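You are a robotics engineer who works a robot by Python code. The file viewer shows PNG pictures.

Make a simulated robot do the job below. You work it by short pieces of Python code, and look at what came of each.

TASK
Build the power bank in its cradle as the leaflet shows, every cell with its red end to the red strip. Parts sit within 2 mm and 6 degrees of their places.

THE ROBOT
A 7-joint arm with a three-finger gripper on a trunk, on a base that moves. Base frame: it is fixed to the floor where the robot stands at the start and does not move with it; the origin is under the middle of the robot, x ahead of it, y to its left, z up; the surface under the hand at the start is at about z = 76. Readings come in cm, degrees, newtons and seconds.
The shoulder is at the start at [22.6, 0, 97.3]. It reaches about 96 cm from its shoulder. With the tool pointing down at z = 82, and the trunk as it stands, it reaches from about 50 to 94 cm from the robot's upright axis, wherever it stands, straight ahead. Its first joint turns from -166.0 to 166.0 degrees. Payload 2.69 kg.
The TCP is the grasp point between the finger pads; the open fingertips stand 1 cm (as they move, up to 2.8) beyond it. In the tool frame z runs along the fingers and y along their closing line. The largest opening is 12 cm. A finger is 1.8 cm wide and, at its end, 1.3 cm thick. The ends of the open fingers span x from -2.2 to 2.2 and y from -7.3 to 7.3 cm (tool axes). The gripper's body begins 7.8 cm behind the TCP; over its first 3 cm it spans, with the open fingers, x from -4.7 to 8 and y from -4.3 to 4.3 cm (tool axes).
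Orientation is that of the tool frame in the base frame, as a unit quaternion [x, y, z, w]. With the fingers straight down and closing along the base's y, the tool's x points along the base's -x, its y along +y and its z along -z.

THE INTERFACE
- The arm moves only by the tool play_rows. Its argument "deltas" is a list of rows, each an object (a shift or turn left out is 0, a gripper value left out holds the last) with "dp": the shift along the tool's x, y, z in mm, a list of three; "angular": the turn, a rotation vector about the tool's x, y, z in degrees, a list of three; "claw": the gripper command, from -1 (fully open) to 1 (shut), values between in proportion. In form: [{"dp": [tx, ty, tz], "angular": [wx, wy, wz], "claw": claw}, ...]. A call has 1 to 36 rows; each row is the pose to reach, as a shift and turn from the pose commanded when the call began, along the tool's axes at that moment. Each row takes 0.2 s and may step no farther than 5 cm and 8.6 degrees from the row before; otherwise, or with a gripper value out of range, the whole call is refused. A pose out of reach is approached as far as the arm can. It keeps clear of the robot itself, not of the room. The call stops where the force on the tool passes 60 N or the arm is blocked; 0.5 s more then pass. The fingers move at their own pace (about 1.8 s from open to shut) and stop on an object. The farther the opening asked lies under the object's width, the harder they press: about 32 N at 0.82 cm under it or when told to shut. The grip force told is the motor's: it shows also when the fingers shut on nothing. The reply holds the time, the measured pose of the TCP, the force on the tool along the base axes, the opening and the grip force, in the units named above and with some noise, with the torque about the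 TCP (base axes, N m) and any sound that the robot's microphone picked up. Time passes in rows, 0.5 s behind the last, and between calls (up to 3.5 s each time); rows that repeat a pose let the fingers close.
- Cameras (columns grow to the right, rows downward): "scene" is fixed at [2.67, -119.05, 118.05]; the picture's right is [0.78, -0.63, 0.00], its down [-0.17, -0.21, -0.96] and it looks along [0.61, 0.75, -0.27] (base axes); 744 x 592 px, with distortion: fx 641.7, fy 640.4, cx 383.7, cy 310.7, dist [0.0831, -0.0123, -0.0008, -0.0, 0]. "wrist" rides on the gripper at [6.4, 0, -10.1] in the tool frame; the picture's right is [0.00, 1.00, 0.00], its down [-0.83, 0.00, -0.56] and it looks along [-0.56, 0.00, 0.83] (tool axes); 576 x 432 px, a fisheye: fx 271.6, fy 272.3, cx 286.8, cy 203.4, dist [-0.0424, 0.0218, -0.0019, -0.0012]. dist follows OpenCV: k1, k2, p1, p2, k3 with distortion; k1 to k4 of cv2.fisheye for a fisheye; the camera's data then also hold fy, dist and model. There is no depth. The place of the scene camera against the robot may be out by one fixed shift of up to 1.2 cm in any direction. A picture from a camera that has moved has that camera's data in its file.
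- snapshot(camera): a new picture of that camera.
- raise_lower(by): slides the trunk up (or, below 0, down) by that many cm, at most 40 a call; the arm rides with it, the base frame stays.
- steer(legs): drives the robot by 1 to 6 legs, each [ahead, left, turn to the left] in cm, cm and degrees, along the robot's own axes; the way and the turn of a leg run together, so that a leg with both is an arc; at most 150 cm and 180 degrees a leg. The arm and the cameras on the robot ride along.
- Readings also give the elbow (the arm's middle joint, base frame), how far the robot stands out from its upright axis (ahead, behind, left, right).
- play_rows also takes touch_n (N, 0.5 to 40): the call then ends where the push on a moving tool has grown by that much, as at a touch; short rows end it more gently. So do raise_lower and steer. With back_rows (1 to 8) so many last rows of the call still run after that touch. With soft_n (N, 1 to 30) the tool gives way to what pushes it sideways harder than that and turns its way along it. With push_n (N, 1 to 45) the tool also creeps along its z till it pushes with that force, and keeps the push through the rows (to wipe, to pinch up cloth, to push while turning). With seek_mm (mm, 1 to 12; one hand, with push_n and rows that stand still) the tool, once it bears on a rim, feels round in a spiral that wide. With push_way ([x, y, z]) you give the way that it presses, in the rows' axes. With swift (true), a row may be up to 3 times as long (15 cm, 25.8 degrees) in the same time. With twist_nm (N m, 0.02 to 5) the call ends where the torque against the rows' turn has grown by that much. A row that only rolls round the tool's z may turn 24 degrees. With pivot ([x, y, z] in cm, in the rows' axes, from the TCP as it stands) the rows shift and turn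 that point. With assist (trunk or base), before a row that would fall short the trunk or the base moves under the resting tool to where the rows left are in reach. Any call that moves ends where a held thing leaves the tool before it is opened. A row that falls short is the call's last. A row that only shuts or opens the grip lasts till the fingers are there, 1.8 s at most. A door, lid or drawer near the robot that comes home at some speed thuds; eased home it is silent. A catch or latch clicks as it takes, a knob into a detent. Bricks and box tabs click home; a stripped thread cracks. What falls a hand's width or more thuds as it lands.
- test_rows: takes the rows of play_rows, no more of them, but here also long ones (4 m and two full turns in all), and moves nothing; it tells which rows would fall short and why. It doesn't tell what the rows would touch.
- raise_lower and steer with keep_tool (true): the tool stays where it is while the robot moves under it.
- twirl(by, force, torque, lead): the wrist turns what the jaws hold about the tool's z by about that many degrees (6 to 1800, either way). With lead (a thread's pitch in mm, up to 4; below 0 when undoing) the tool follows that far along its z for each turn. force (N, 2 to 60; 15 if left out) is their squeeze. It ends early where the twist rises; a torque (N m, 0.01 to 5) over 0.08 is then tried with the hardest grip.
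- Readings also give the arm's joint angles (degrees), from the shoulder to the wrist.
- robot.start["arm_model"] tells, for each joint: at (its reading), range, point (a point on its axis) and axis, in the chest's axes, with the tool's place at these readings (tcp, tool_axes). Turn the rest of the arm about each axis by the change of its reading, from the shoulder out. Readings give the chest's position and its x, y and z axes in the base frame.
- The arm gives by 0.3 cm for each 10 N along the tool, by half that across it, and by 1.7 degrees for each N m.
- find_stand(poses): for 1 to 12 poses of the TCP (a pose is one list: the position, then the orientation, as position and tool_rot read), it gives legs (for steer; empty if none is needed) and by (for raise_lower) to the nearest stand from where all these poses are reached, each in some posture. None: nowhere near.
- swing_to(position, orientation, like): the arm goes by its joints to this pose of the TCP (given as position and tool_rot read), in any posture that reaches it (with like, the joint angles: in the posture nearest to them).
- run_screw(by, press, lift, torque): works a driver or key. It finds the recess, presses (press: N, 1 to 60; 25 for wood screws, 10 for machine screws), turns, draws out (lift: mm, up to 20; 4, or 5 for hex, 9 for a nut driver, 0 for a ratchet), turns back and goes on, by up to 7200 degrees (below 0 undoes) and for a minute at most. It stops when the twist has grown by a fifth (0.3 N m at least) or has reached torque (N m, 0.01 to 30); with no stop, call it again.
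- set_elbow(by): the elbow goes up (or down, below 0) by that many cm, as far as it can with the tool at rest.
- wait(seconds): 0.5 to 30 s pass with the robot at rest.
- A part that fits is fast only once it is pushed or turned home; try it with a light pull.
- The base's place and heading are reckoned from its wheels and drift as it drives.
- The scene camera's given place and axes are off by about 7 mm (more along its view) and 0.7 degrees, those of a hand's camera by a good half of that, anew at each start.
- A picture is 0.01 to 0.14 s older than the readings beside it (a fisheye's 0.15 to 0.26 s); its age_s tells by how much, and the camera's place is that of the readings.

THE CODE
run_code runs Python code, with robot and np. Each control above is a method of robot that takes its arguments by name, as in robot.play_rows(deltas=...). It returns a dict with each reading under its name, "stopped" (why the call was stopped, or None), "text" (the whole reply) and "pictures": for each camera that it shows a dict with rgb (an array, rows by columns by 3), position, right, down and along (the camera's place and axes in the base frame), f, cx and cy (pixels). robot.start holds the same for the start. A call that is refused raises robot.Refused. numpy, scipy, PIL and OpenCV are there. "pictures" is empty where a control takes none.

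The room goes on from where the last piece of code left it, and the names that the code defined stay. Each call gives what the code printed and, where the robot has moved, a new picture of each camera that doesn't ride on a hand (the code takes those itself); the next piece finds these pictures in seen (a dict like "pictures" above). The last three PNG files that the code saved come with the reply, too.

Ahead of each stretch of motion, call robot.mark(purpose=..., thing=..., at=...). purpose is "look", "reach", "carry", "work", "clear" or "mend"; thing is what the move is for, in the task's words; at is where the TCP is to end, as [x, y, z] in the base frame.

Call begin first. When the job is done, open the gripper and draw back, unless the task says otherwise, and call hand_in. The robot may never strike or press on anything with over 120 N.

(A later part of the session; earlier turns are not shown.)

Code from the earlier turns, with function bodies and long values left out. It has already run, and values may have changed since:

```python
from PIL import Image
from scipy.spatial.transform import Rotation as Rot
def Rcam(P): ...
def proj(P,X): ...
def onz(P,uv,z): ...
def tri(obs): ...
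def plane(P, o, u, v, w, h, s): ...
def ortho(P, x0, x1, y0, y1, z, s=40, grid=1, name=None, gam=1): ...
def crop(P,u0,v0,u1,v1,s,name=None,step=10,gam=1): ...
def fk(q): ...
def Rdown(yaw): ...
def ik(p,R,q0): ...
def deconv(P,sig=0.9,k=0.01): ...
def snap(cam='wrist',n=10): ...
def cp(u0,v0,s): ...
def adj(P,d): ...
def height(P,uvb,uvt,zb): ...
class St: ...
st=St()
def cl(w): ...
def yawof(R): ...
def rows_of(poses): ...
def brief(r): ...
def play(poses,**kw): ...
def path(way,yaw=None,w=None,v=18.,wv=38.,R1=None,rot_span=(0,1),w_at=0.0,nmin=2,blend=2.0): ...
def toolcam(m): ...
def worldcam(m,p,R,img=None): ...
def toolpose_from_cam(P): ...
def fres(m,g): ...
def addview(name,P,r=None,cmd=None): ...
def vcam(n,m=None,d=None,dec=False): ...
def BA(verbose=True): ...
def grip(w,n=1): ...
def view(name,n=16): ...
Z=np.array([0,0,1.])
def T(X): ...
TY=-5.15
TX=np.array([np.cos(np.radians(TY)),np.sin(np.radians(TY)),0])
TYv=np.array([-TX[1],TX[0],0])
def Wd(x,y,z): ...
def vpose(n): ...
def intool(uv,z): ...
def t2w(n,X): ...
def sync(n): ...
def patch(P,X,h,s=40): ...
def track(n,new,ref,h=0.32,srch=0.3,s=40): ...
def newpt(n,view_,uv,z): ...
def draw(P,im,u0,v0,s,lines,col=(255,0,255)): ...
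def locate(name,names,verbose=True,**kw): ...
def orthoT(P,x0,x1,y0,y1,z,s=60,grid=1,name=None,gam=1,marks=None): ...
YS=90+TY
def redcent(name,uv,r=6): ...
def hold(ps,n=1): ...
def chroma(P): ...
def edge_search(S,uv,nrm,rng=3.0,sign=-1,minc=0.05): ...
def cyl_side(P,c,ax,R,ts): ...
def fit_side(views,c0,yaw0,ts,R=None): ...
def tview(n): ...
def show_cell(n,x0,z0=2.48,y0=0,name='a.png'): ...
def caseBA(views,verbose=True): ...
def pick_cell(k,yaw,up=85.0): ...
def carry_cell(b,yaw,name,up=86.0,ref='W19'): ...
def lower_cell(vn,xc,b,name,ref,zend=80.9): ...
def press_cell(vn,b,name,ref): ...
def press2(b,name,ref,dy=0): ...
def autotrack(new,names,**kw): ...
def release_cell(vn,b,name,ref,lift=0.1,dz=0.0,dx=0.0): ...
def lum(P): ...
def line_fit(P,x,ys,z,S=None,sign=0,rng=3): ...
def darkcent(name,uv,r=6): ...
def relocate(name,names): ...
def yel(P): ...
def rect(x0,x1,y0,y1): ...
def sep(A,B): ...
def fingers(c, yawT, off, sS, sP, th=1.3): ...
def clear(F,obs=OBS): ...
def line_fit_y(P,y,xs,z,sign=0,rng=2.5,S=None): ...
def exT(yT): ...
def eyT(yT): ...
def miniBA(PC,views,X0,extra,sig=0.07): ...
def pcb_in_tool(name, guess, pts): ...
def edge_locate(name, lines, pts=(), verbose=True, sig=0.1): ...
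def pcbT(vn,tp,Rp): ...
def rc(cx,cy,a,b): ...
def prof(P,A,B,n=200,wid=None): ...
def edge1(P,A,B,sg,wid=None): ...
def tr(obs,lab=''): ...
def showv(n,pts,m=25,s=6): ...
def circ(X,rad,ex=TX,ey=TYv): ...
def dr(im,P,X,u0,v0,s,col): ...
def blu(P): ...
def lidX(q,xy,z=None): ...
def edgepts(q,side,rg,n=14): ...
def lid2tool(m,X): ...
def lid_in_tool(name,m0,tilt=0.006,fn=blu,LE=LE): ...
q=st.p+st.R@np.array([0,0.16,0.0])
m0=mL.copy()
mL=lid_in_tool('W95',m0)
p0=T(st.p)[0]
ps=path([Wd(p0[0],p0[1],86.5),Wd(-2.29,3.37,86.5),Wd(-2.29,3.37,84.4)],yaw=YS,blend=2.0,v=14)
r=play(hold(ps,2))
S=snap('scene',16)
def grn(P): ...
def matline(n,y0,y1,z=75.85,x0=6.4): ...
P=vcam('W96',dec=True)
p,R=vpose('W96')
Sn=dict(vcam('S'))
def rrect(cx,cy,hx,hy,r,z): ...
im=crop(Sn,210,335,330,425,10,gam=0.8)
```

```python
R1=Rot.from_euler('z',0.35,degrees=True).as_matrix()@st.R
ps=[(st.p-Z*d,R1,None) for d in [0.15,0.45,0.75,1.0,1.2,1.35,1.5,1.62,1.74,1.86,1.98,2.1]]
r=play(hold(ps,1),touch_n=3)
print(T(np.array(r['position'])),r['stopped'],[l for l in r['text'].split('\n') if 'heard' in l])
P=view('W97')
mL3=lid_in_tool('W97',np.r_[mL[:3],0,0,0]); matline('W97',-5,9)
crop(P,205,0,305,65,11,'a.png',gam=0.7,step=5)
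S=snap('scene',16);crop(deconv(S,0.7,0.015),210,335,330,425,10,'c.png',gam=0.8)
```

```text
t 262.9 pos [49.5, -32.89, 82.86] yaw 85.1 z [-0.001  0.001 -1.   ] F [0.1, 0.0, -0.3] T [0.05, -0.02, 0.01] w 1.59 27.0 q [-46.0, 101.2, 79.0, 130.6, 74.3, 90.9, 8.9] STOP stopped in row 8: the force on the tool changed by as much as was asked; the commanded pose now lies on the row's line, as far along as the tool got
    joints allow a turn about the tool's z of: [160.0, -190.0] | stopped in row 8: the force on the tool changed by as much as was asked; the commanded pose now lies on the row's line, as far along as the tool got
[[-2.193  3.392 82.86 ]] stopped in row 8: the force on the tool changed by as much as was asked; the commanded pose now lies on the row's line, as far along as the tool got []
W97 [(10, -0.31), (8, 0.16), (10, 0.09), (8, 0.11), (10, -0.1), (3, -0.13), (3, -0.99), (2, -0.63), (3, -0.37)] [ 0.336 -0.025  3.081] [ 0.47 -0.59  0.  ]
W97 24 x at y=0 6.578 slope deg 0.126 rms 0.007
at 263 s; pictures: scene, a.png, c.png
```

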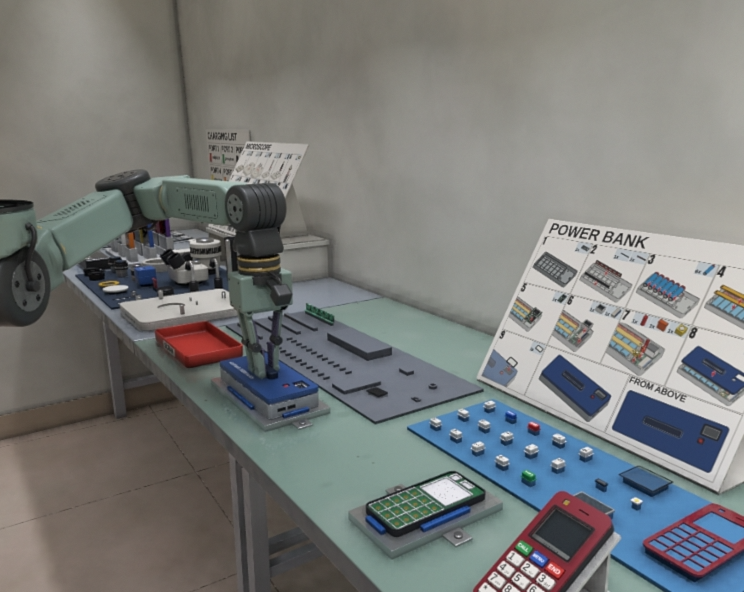

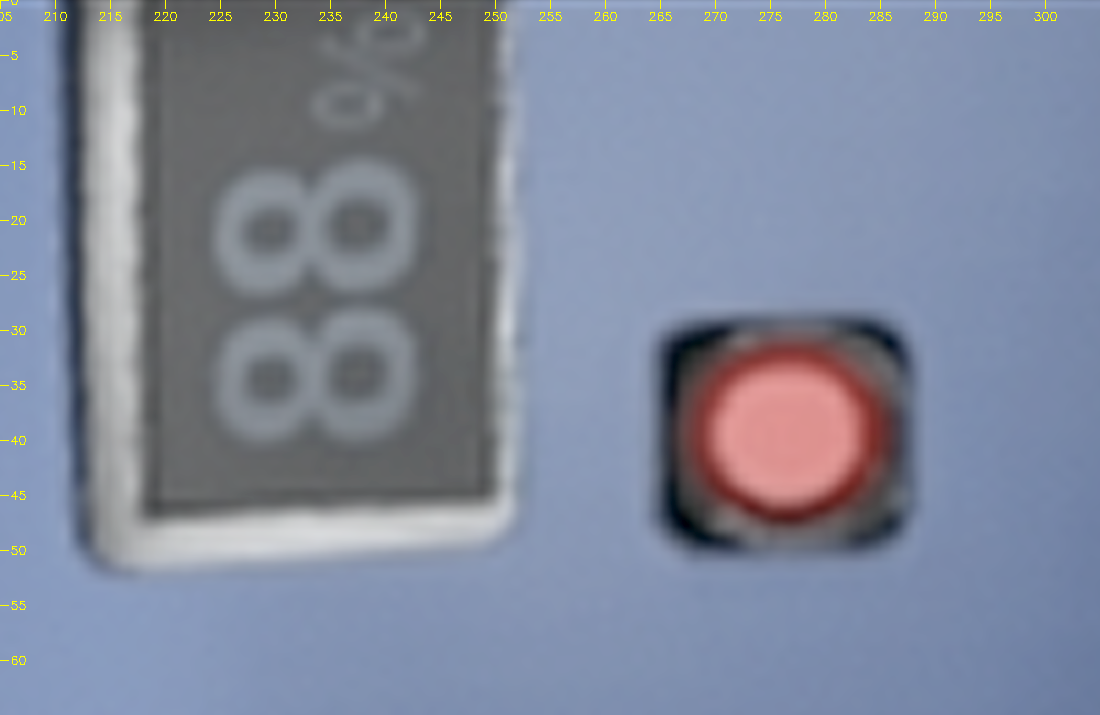

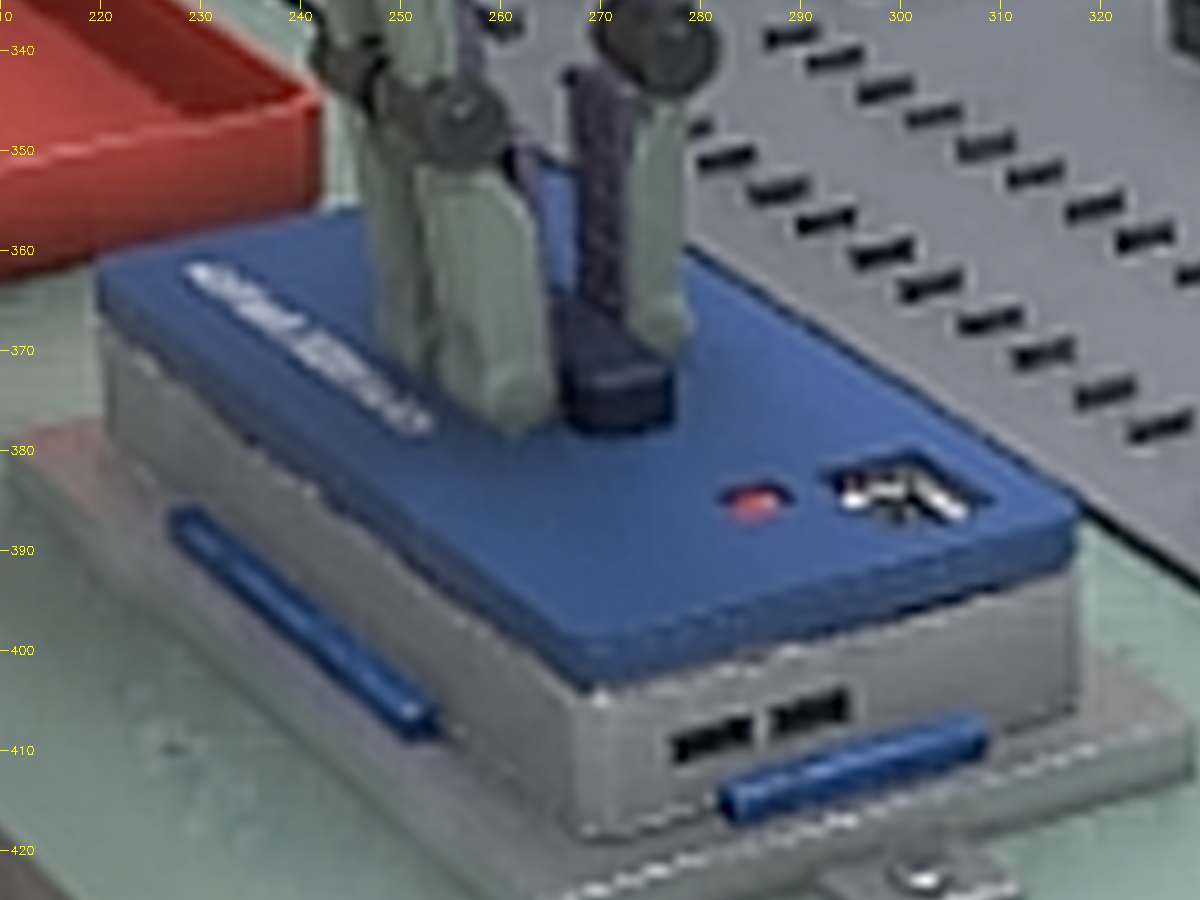

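```python
robot.mark(purpose='work',thing='lid',at=list(map(float,st.p-Z*0.1)))
ps=[(st.p-Z*d,st.R,None) for d in np.arange(0.12,1.15,0.12)]
r=play(hold(ps,1),touch_n=22)
print(T(np.array(r['position'])),r['stopped'],[l for l in r['text'].split('\n') if 'heard' in l])
P=view('W98')
crop(P,205,0,305,65,11,'a.png',gam=0.7,step=5)
S=snap('scene',16);crop(deconv(S,0.7,0.015),210,335,330,425,10,'c.png',gam=0.8)
```

```text
t 265.0 pos [49.41, -32.93, 82.84] yaw 85.1 z [ 0.001  0.001 -1.   ] F [1.2, 1.2, 21.3] T [0.01, 0.12, 0.04] w 1.59 26.7 q [-45.8, 101.0, 79.5, 130.6, 74.7, 90.7, 8.9] STOP None
    joints allow a turn about the tool's z of: [160.0, -190.0] | heard: snap
[[-2.279  3.344 82.84 ]] None ['heard: snap']
at 265 s; pictures: scene, a.png, c.png
```

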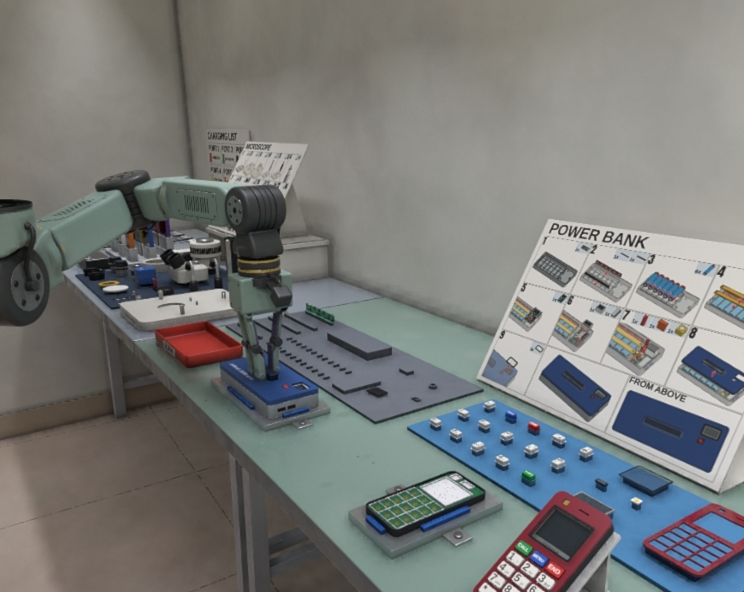

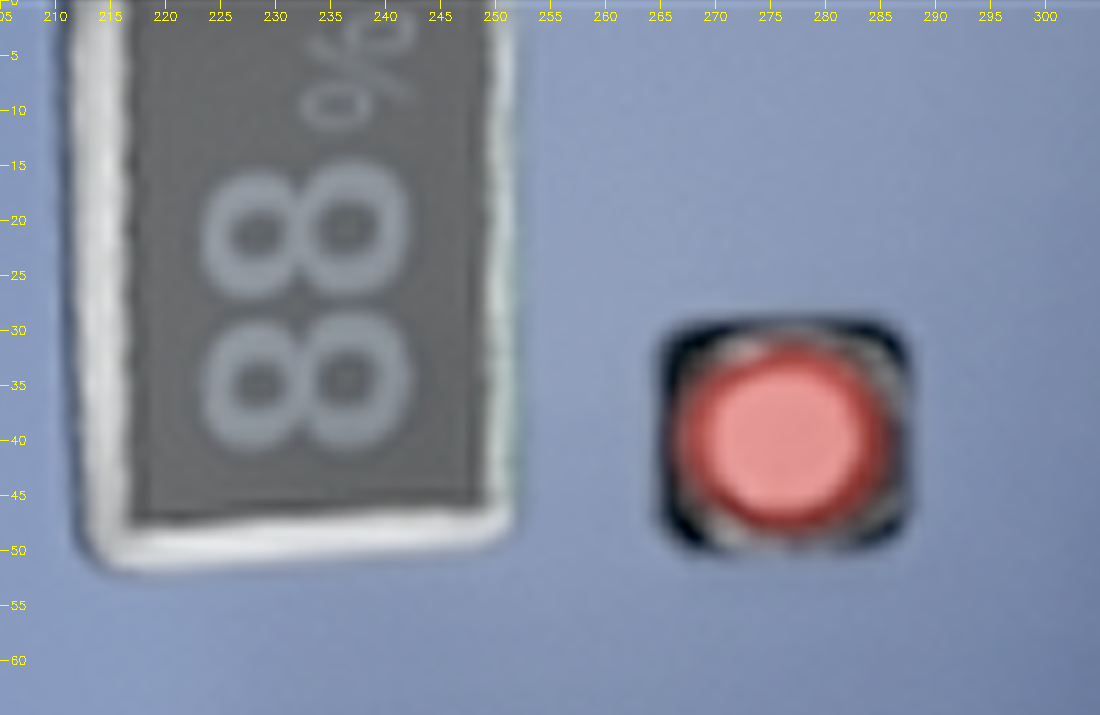

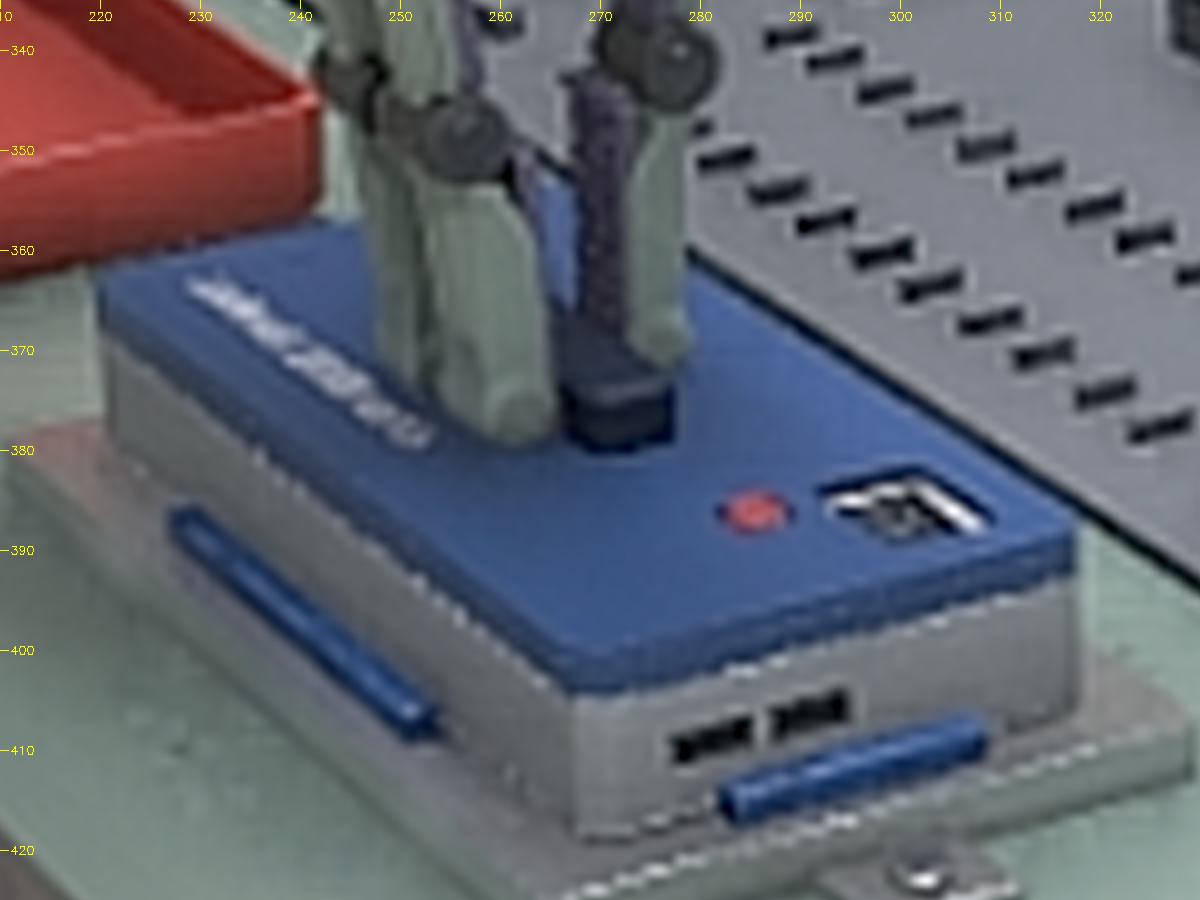

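```python
robot.mark(purpose='clear',thing='lid',at=list(map(float,st.p+Z*2.5)))
ps=[(st.p+Z*d,st.R,None) for d in [0.3,0.6,0.8]]
r=play(hold(ps,1))
ims=[]
for n in ['W59','W69','W53','W96']:
    P=vcam(n,dec=True); uv=proj(P,Wd(12.25,-6.3,76.8))[0]; u0,v0=np.round(uv-32)
    ims.append(crop(P,u0,v0,u0+64,v0+64,9,gam=0.6)); print(n,u0,v0,T(P['position']))
Image.fromarray(np.vstack([np.hstack(ims[:2]),np.hstack(ims[2:])])).save('a.png')
crop(deconv(S,0.7,0.015),358,378,394,404,28,'c.png',gam=0.6,step=5)
crop(deconv(S,0.7,0.015),478,335,550,390,14,'b.png',gam=0.9,step=0);
```

```text
t 265.9 pos [49.42, -32.93, 82.85] yaw 85.1 z [ 0.001  0.001 -1.   ] F [-0.9, -0.3, -0.4] T [-0.04, 0.01, 0.0] w 1.59 26.5 q [-45.9, 101.2, 79.3, 130.7, 74.6, 90.7, 8.8] STOP None
    joints allow a turn about the tool's z of: [160.0, -190.0]
W59 447.0 164.0 [[ 24.485 -18.266  90.929]]
W69 81.0 98.0 [[-7.8000e-02 -1.0738e+01  9.2881e+01]]
W53 260.0 42.0 [[12.741 -7.83  91.003]]
W96 53.0 0.0 [[-2.402 -2.922 94.063]]
at 266 s; pictures: scene, a.png, c.png, b.png
```

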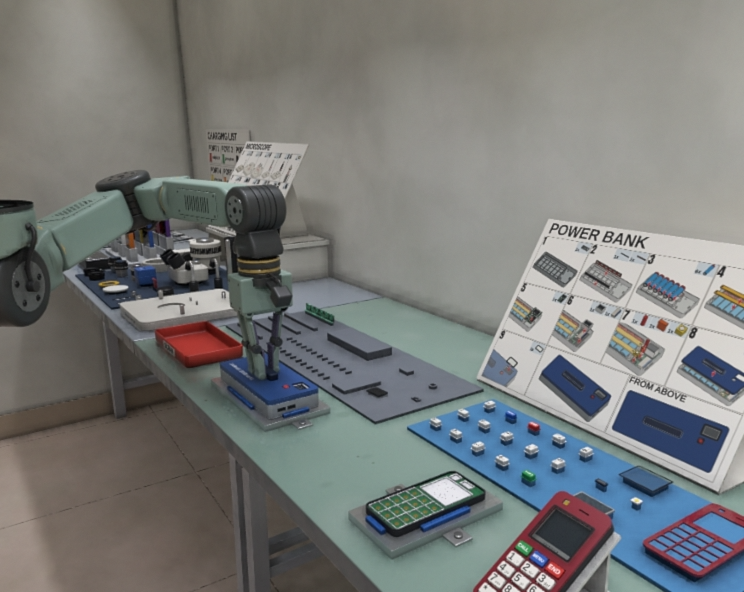

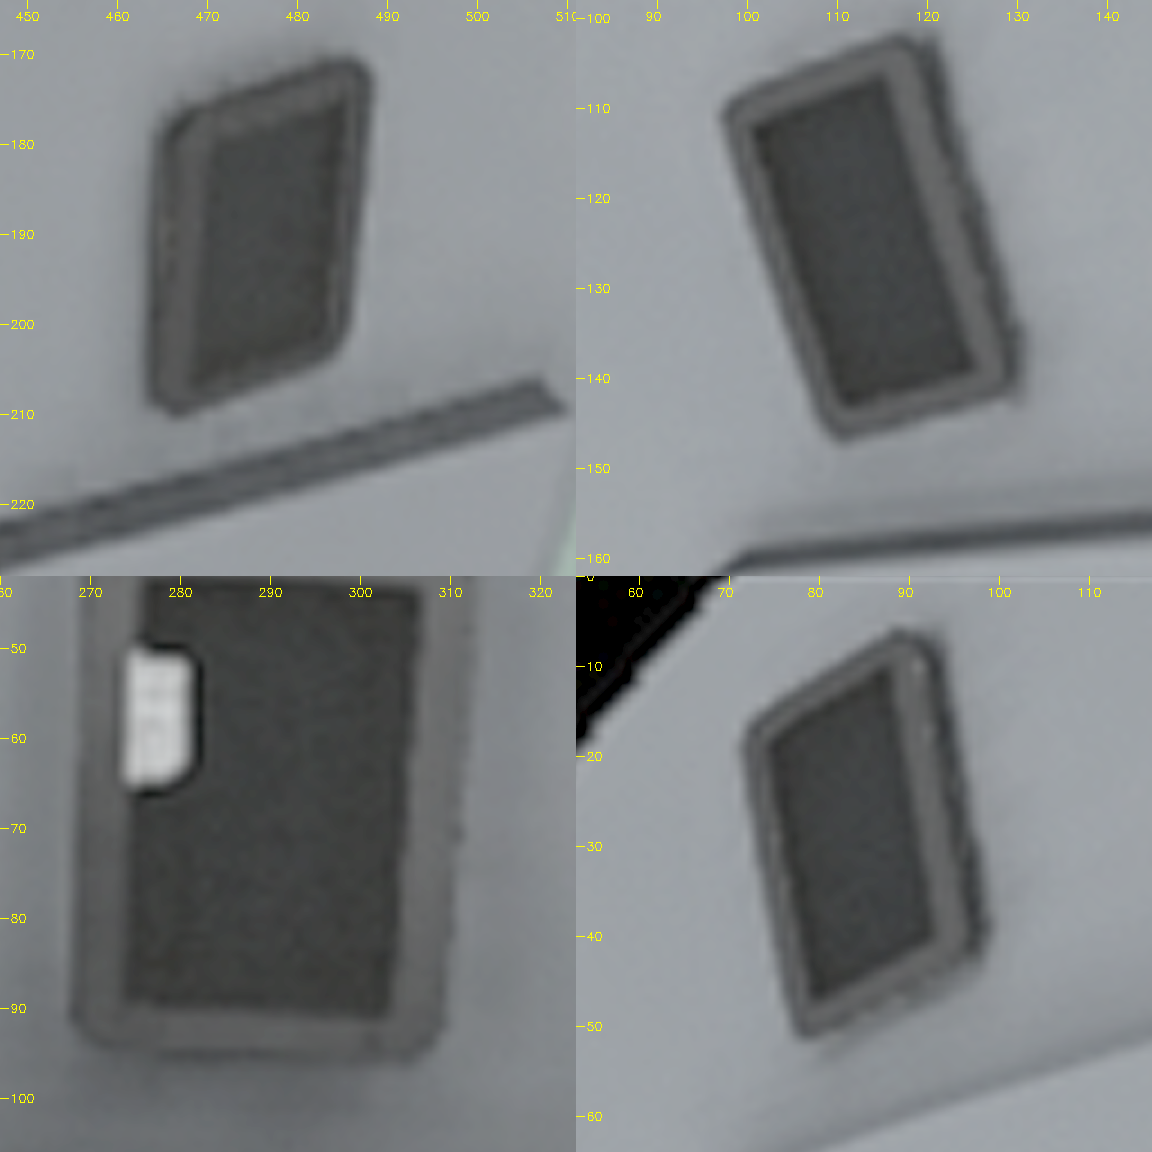

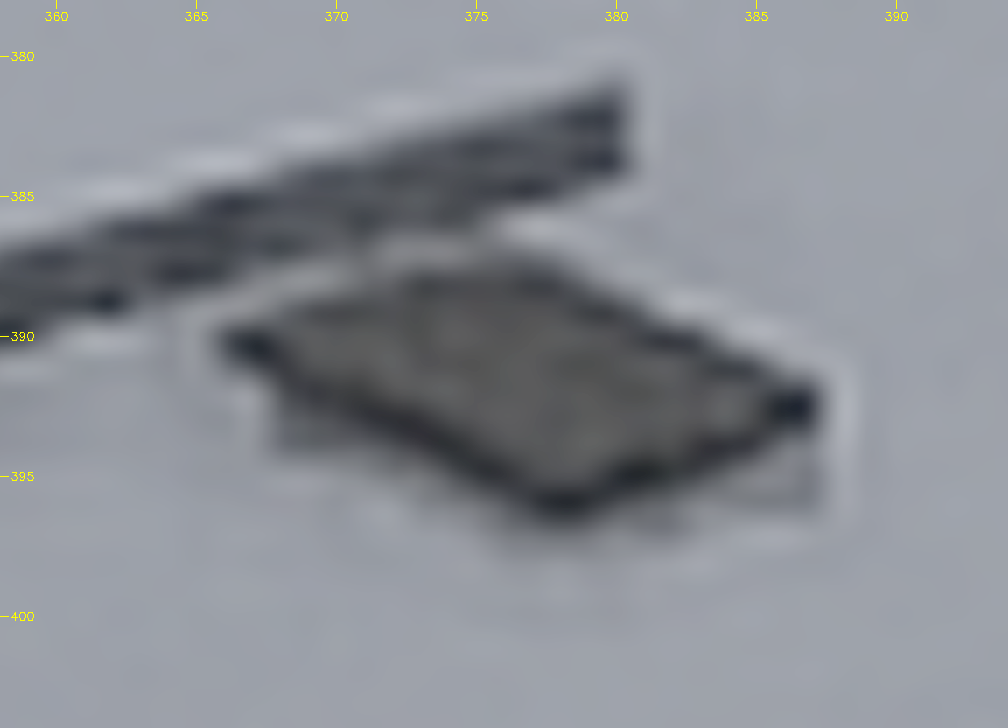

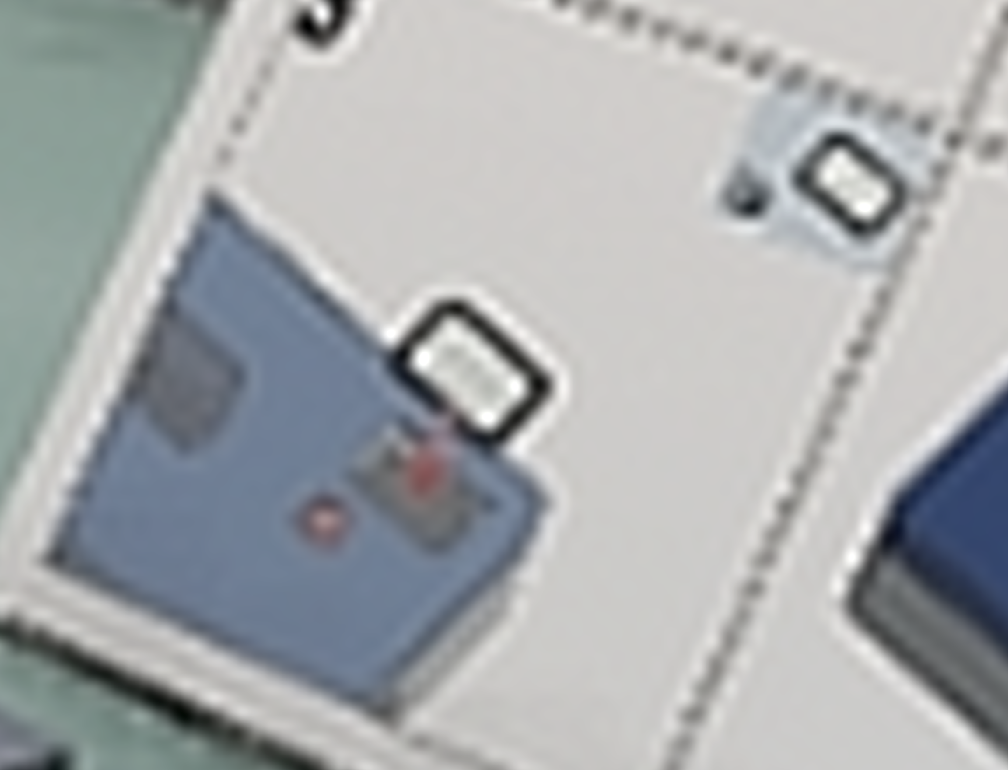

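```python
c59=cp(447,164,9); c69=lambda X,Y:cp(81,98,9)(X-576,Y); c53=lambda X,Y:cp(260,42,9)(X,Y-576); c96=lambda X,Y:cp(53,0,9)(X-576,Y-576)
# corners: A(+x,-y) B(-x,-y) C(-x,+y) D(+x,+y)
cor={'A':[('W59',c59(213,143)),('W69',c69(750,123)),('W96',c96(768,744)),('W53',c53(143,578))],
     'B':[('W59',c59(349,92)),('W69',c69(884,73)),('W96',c96(893,662)),('W53',c53(423,592))],
     'C':[('W59',c59(328,335)),('W69',c69(977,371)),('W96',c96(934,936)),('W53',c53(390,1019))],
     'D':[('W59',c59(189,390)),('W69',c69(845,409)),('W96',c96(808,1006)),('W53',c53(124,1002))]}
WX={k:tr(v,k) for k,v in cor.items()}
Q=T(np.array(list(WX.values())));print(Q.mean(0),np.degrees(np.arctan2(*(Q[2]+Q[3]-Q[0]-Q[1])[[1,0]])),np.linalg.norm(Q[2]+Q[3]-Q[0]-Q[1])/2,np.linalg.norm(Q[0]+Q[3]-Q[2]-Q[1])/2)
print('outer width',np.linalg.norm(np.diff(onz(vcam('W53'),np.array([c53(72,850),c53(458,850)]),Q[:,2].mean()),axis=0)))
im=crop(Sn,358,378,394,404,28,gam=0.6,step=5)
a=np.arctan2(*(Q[2]+Q[3]-Q[0]-Q[1])[[1,0]]); e1=np.array([np.cos(a),np.sin(a)]); e2=np.array([e1[1],-e1[0]])
for dz in [0,-0.2]:
    dr(im,Sn,np.array([Wd(*(Q.mean(0)[:2]+s*1.6*e1+t*1.1*e2),Q[:,2].mean()+dz) for s,t in [(1,1),(1,-1),(-1,-1),(-1,1),(1,1)]]),358,378,28,(255,0,255))
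Image.fromarray(im).save('c.png')
```

```text
A [13.31 -7.82 76.67] [[-0.3, 0.1], [-1.0, 0.4], [0.8, -0.6], [0.5, 0.5]]
B [11.79 -8.03 76.67] [[0.1, 0.2], [-0.9, -0.1], [0.9, -0.3], [-0.2, 0.3]]
C [11.48 -5.47 76.69] [[-0.1, 0.6], [-1.1, -0.0], [1.3, -0.5], [0.0, -0.1]]
D [13.03 -5.27 76.66] [[0.2, 0.1], [-1.4, 0.2], [1.4, -0.4], [-0.2, 0.3]]
[12.4015  -6.64575 76.67375] 96.49892586199782 2.571023823304638 1.5493413116547297
outer width 2.2111661118638546
at 266 s; pictures: c.png
```

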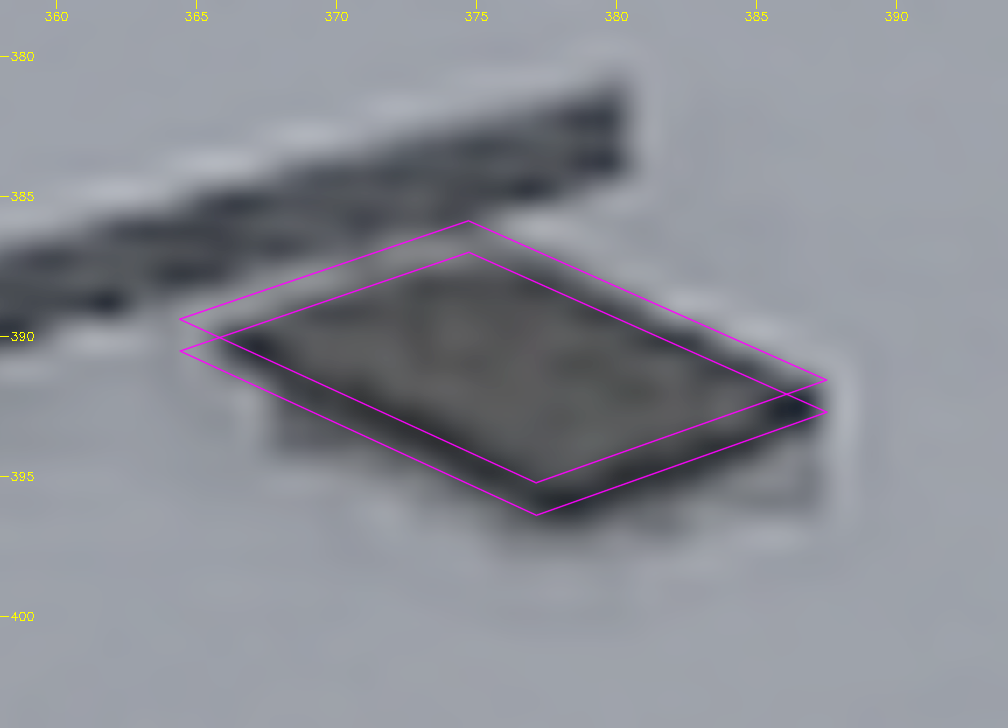

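```python
st.p=np.array(r['position'],float)
p0=T(st.p)[0]
r=play([(st.p,st.R,cl(2.1))])
robot.mark(purpose='reach',thing='window',at=list(map(float,Wd(12.4,-6.65,79.2))))
ps=path([Wd(p0[0],p0[1],85.3),Wd(12.4,-6.65,85.0),Wd(12.4,-6.65,80.6)],yaw=TY+96.5,w=3.2,w_at=0.12,blend=1.8,rot_span=(0.15,0.9),v=16)
r=play(hold(ps,2))
print(T(np.array(r['position'])),r['stopped'])
P=view('W99')
crop(P,235,115,335,205,10,'a.png',gam=0.6)
S=snap('scene',16);crop(deconv(S,0.7,0.015),210,335,330,425,10,'c.png',gam=0.8)
crop(deconv(S,0.7,0.015),352,365,402,405,20,'b.png',gam=0.7,step=5);
```

```text
t 266.5 pos [49.41, -32.93, 82.89] yaw 84.9 z [-0.003  0.003 -1.   ] F [-0.1, -0.2, 1.0] T [0.01, 0.0, 0.0] w 2.14 0.0 q [-45.8, 101.2, 79.3, 130.6, 74.4, 90.8, 8.9] STOP None
    mean force: [-0.36, 0.13, 0.08] | joints allow a turn about the tool's z of: [160.0, -190.0]
t 269.3 pos [63.03, -44.02, 80.54] yaw 91.2 z [-0.009  0.003 -1.   ] F [0.6, 0.4, -0.6] T [0.02, 0.02, 0.0] w 3.24 0.1 q [-21.7, 100.3, 89.5, 96.8, 79.3, 89.6, 13.4] STOP None
    mean force: [0.04, 0.07, -0.45] | joints allow a turn about the tool's z of: [160.0, -190.0]
[[12.281 -6.478 80.54 ]] None
at 269 s; pictures: scene, a.png, c.png, b.png
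```

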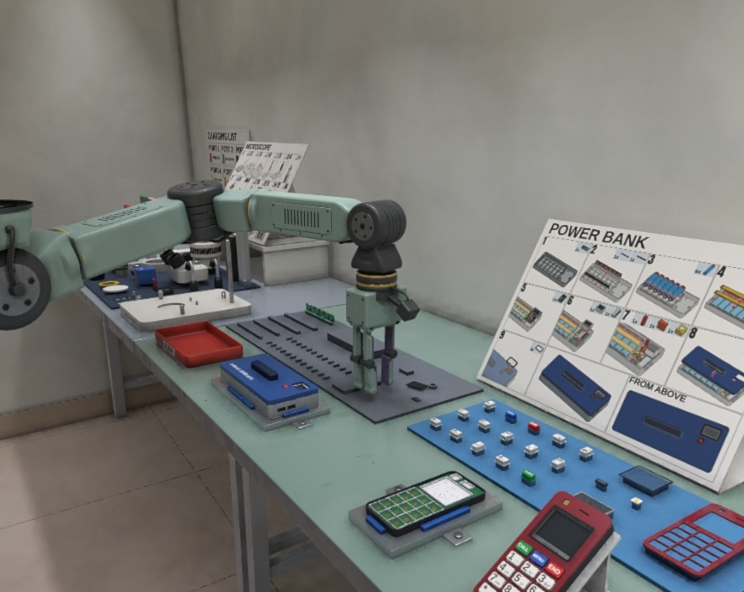

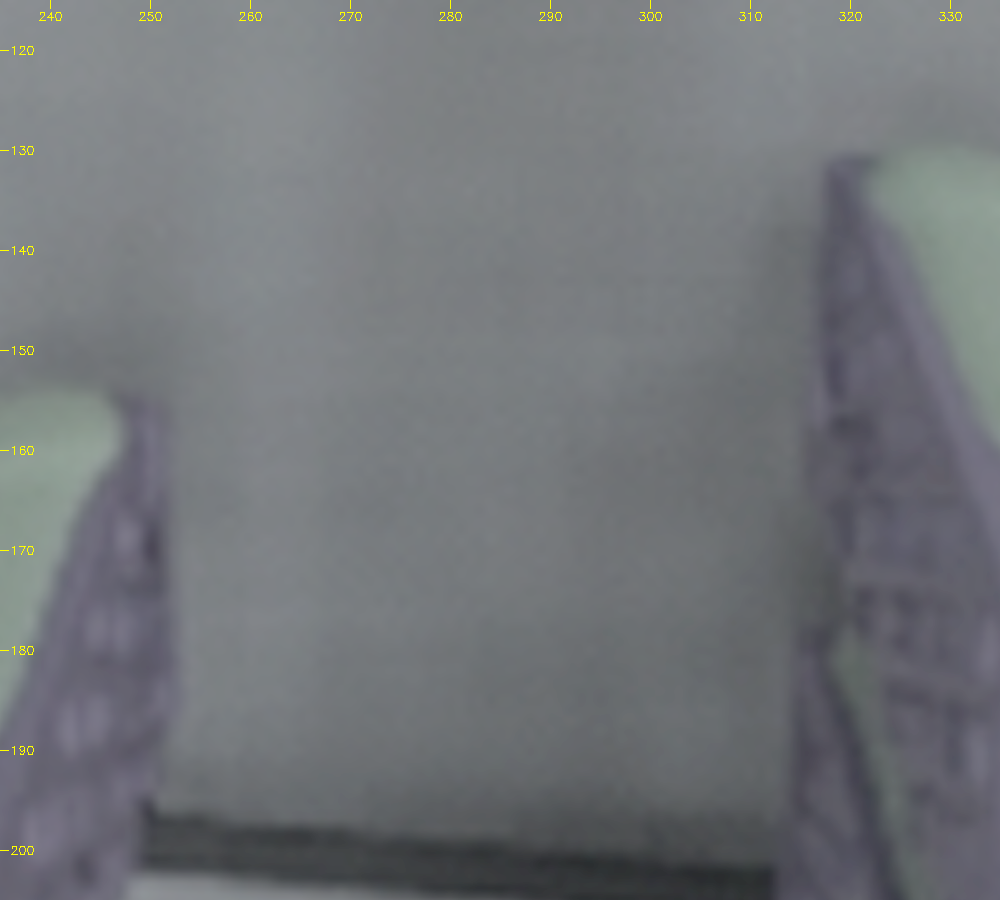

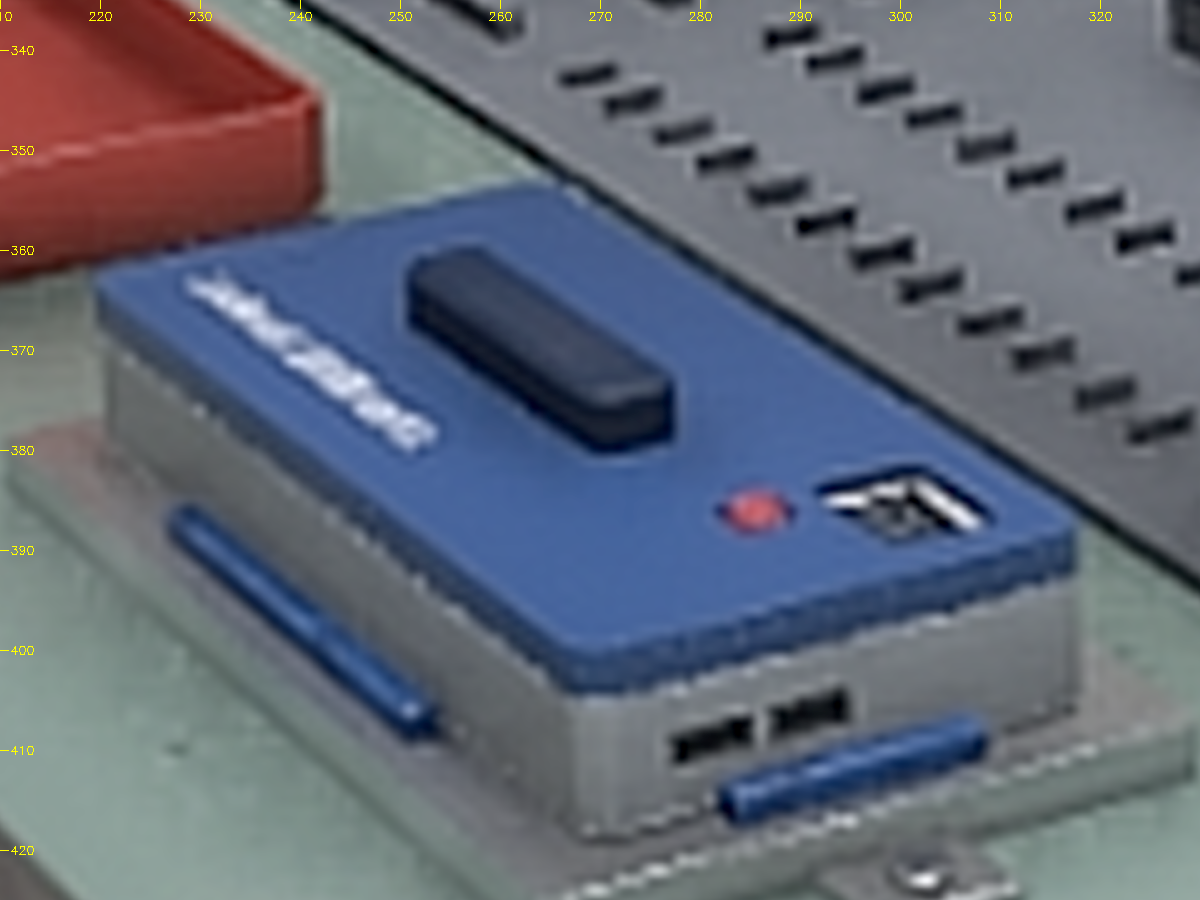

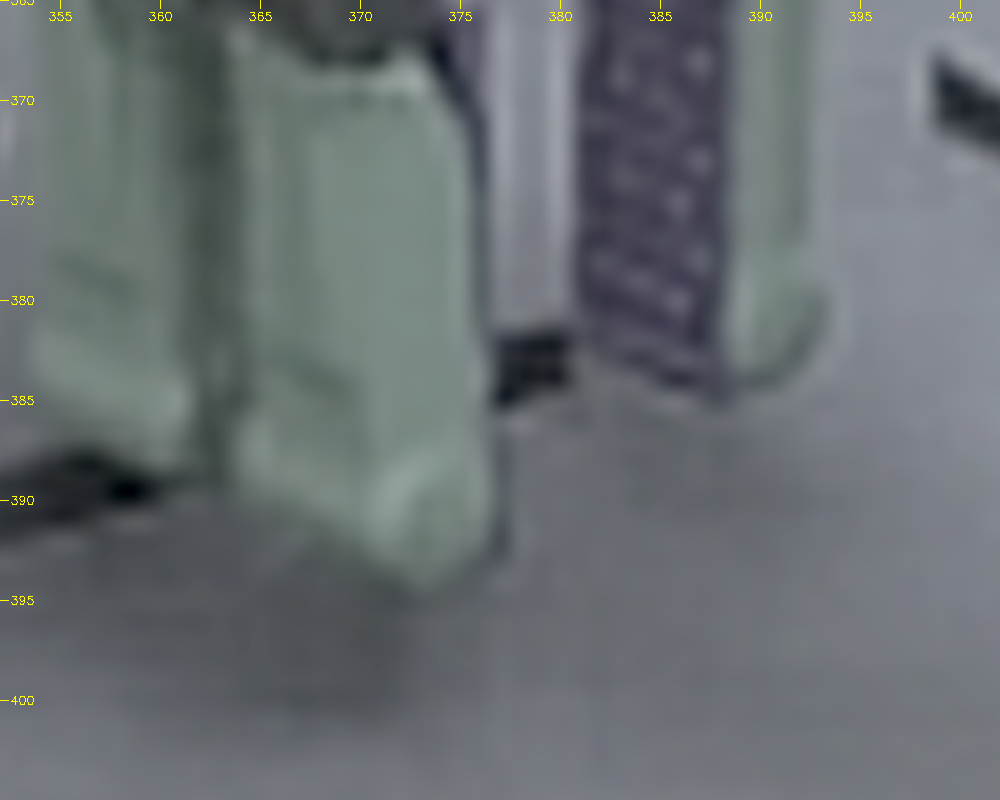

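```python
print(r['text'])
P=vcam('W99',dec=True)
Image.fromarray(P['rgb']).resize((1152,864),Image.BICUBIC).save('b.png')
S=snap('scene',16); Sn=dict(vcam('S')); Sn['rgb']=deconv(S,0.7,0.015)['rgb']
crop(Sn,392,362,446,408,20,'a.png',gam=0.7,step=5)
Image.fromarray(S['rgb']).resize((1488,1184),Image.BICUBIC).save('c.png')
```

```text
time: 269.3
position: [63.03, -44.02, 80.54]
tool_rot: [0.715, -0.7, -0.004, 0.002]
force: [0.6, 0.4, -0.6]
mean force: [0.04, 0.07, -0.45]
wrist_torque: [0.02, 0.02, 0.0]
gripper_width: 3.24
gripper_force: 0.1
joint angles: [-21.7, 100.3, 89.5, 96.8, 79.3, 89.6, 13.4]
elbow: [51.06, -10.4, 103.87]
joints allow a turn about the tool's z of: [160.0, -190.0]
trunk travel left (down, up): [-55.1, 6.3]
robot x, y, heading: [-5.88, -19.67, -0.3]
stands out: [73.9, 30.6, 30.6, 32.8]
chest position: [6.62, -19.81, 97.3]
chest axes: [[1.0, -0.0049, 0.0], [0.0049, 1.0, 0.0], [0.0, 0.0, 1.0]]
at 269 s; pictures: b.png, a.png, c.png
```

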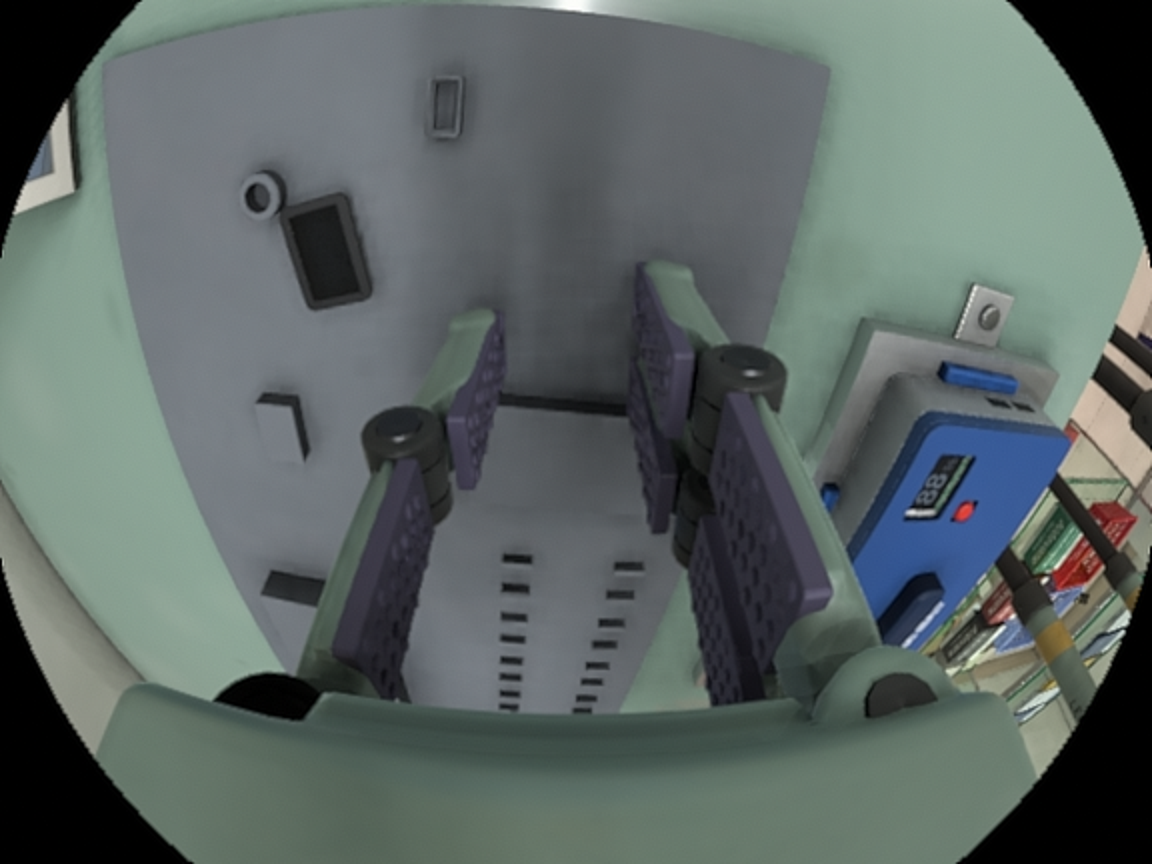

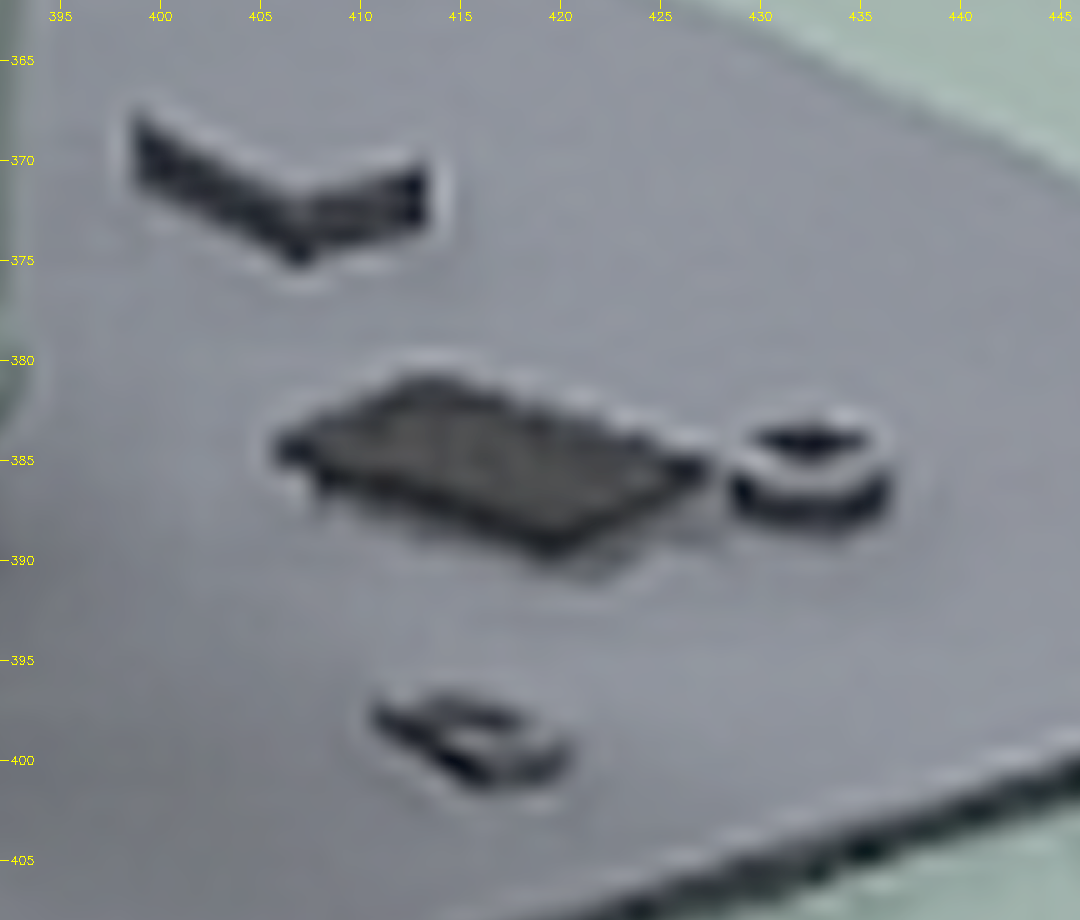

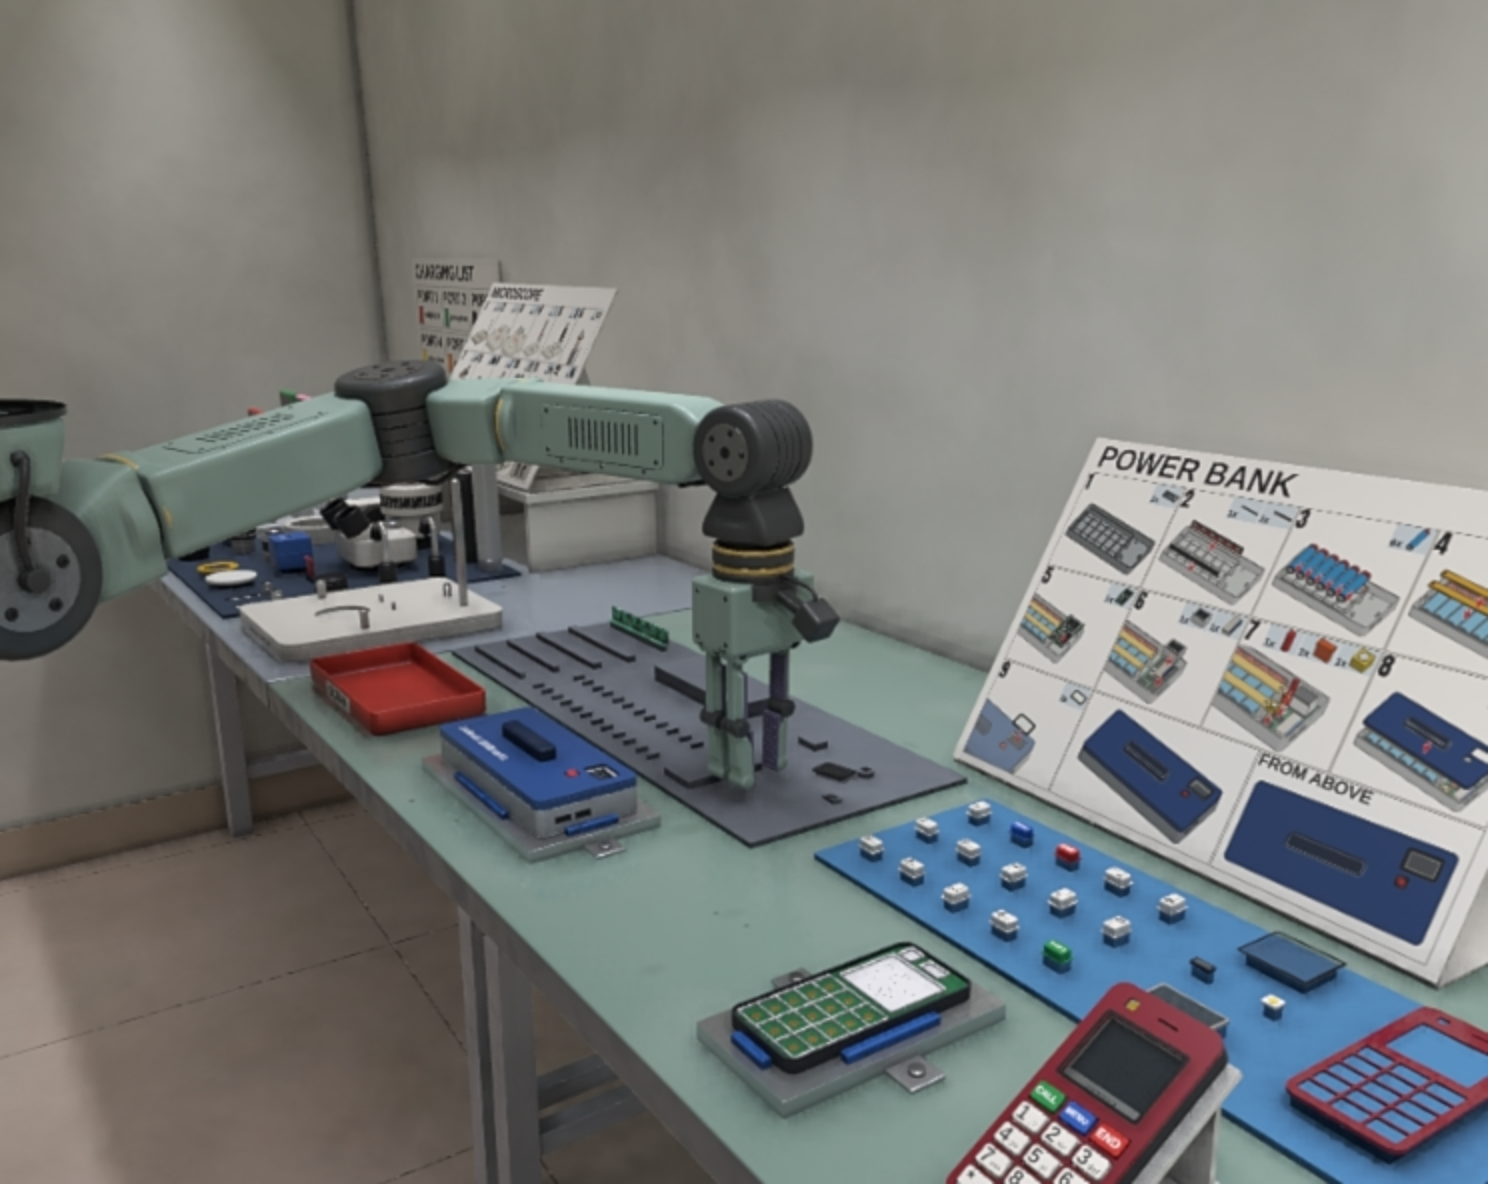

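```python
P=vcam('W99',dec=True)
crop(P,112,78,196,162,12,'a.png',gam=0.6)
orthoT(P,15,25,-13,-1,76.7,s=80,name='b.png',gam=0.6)
print(T(vpose('W99')[0]),yawof(vpose('W99')[1])-TY)
```

```text
[[12.296 -6.531 80.486]] 96.5268630470891
at 269 s; pictures: a.png, b.png
```

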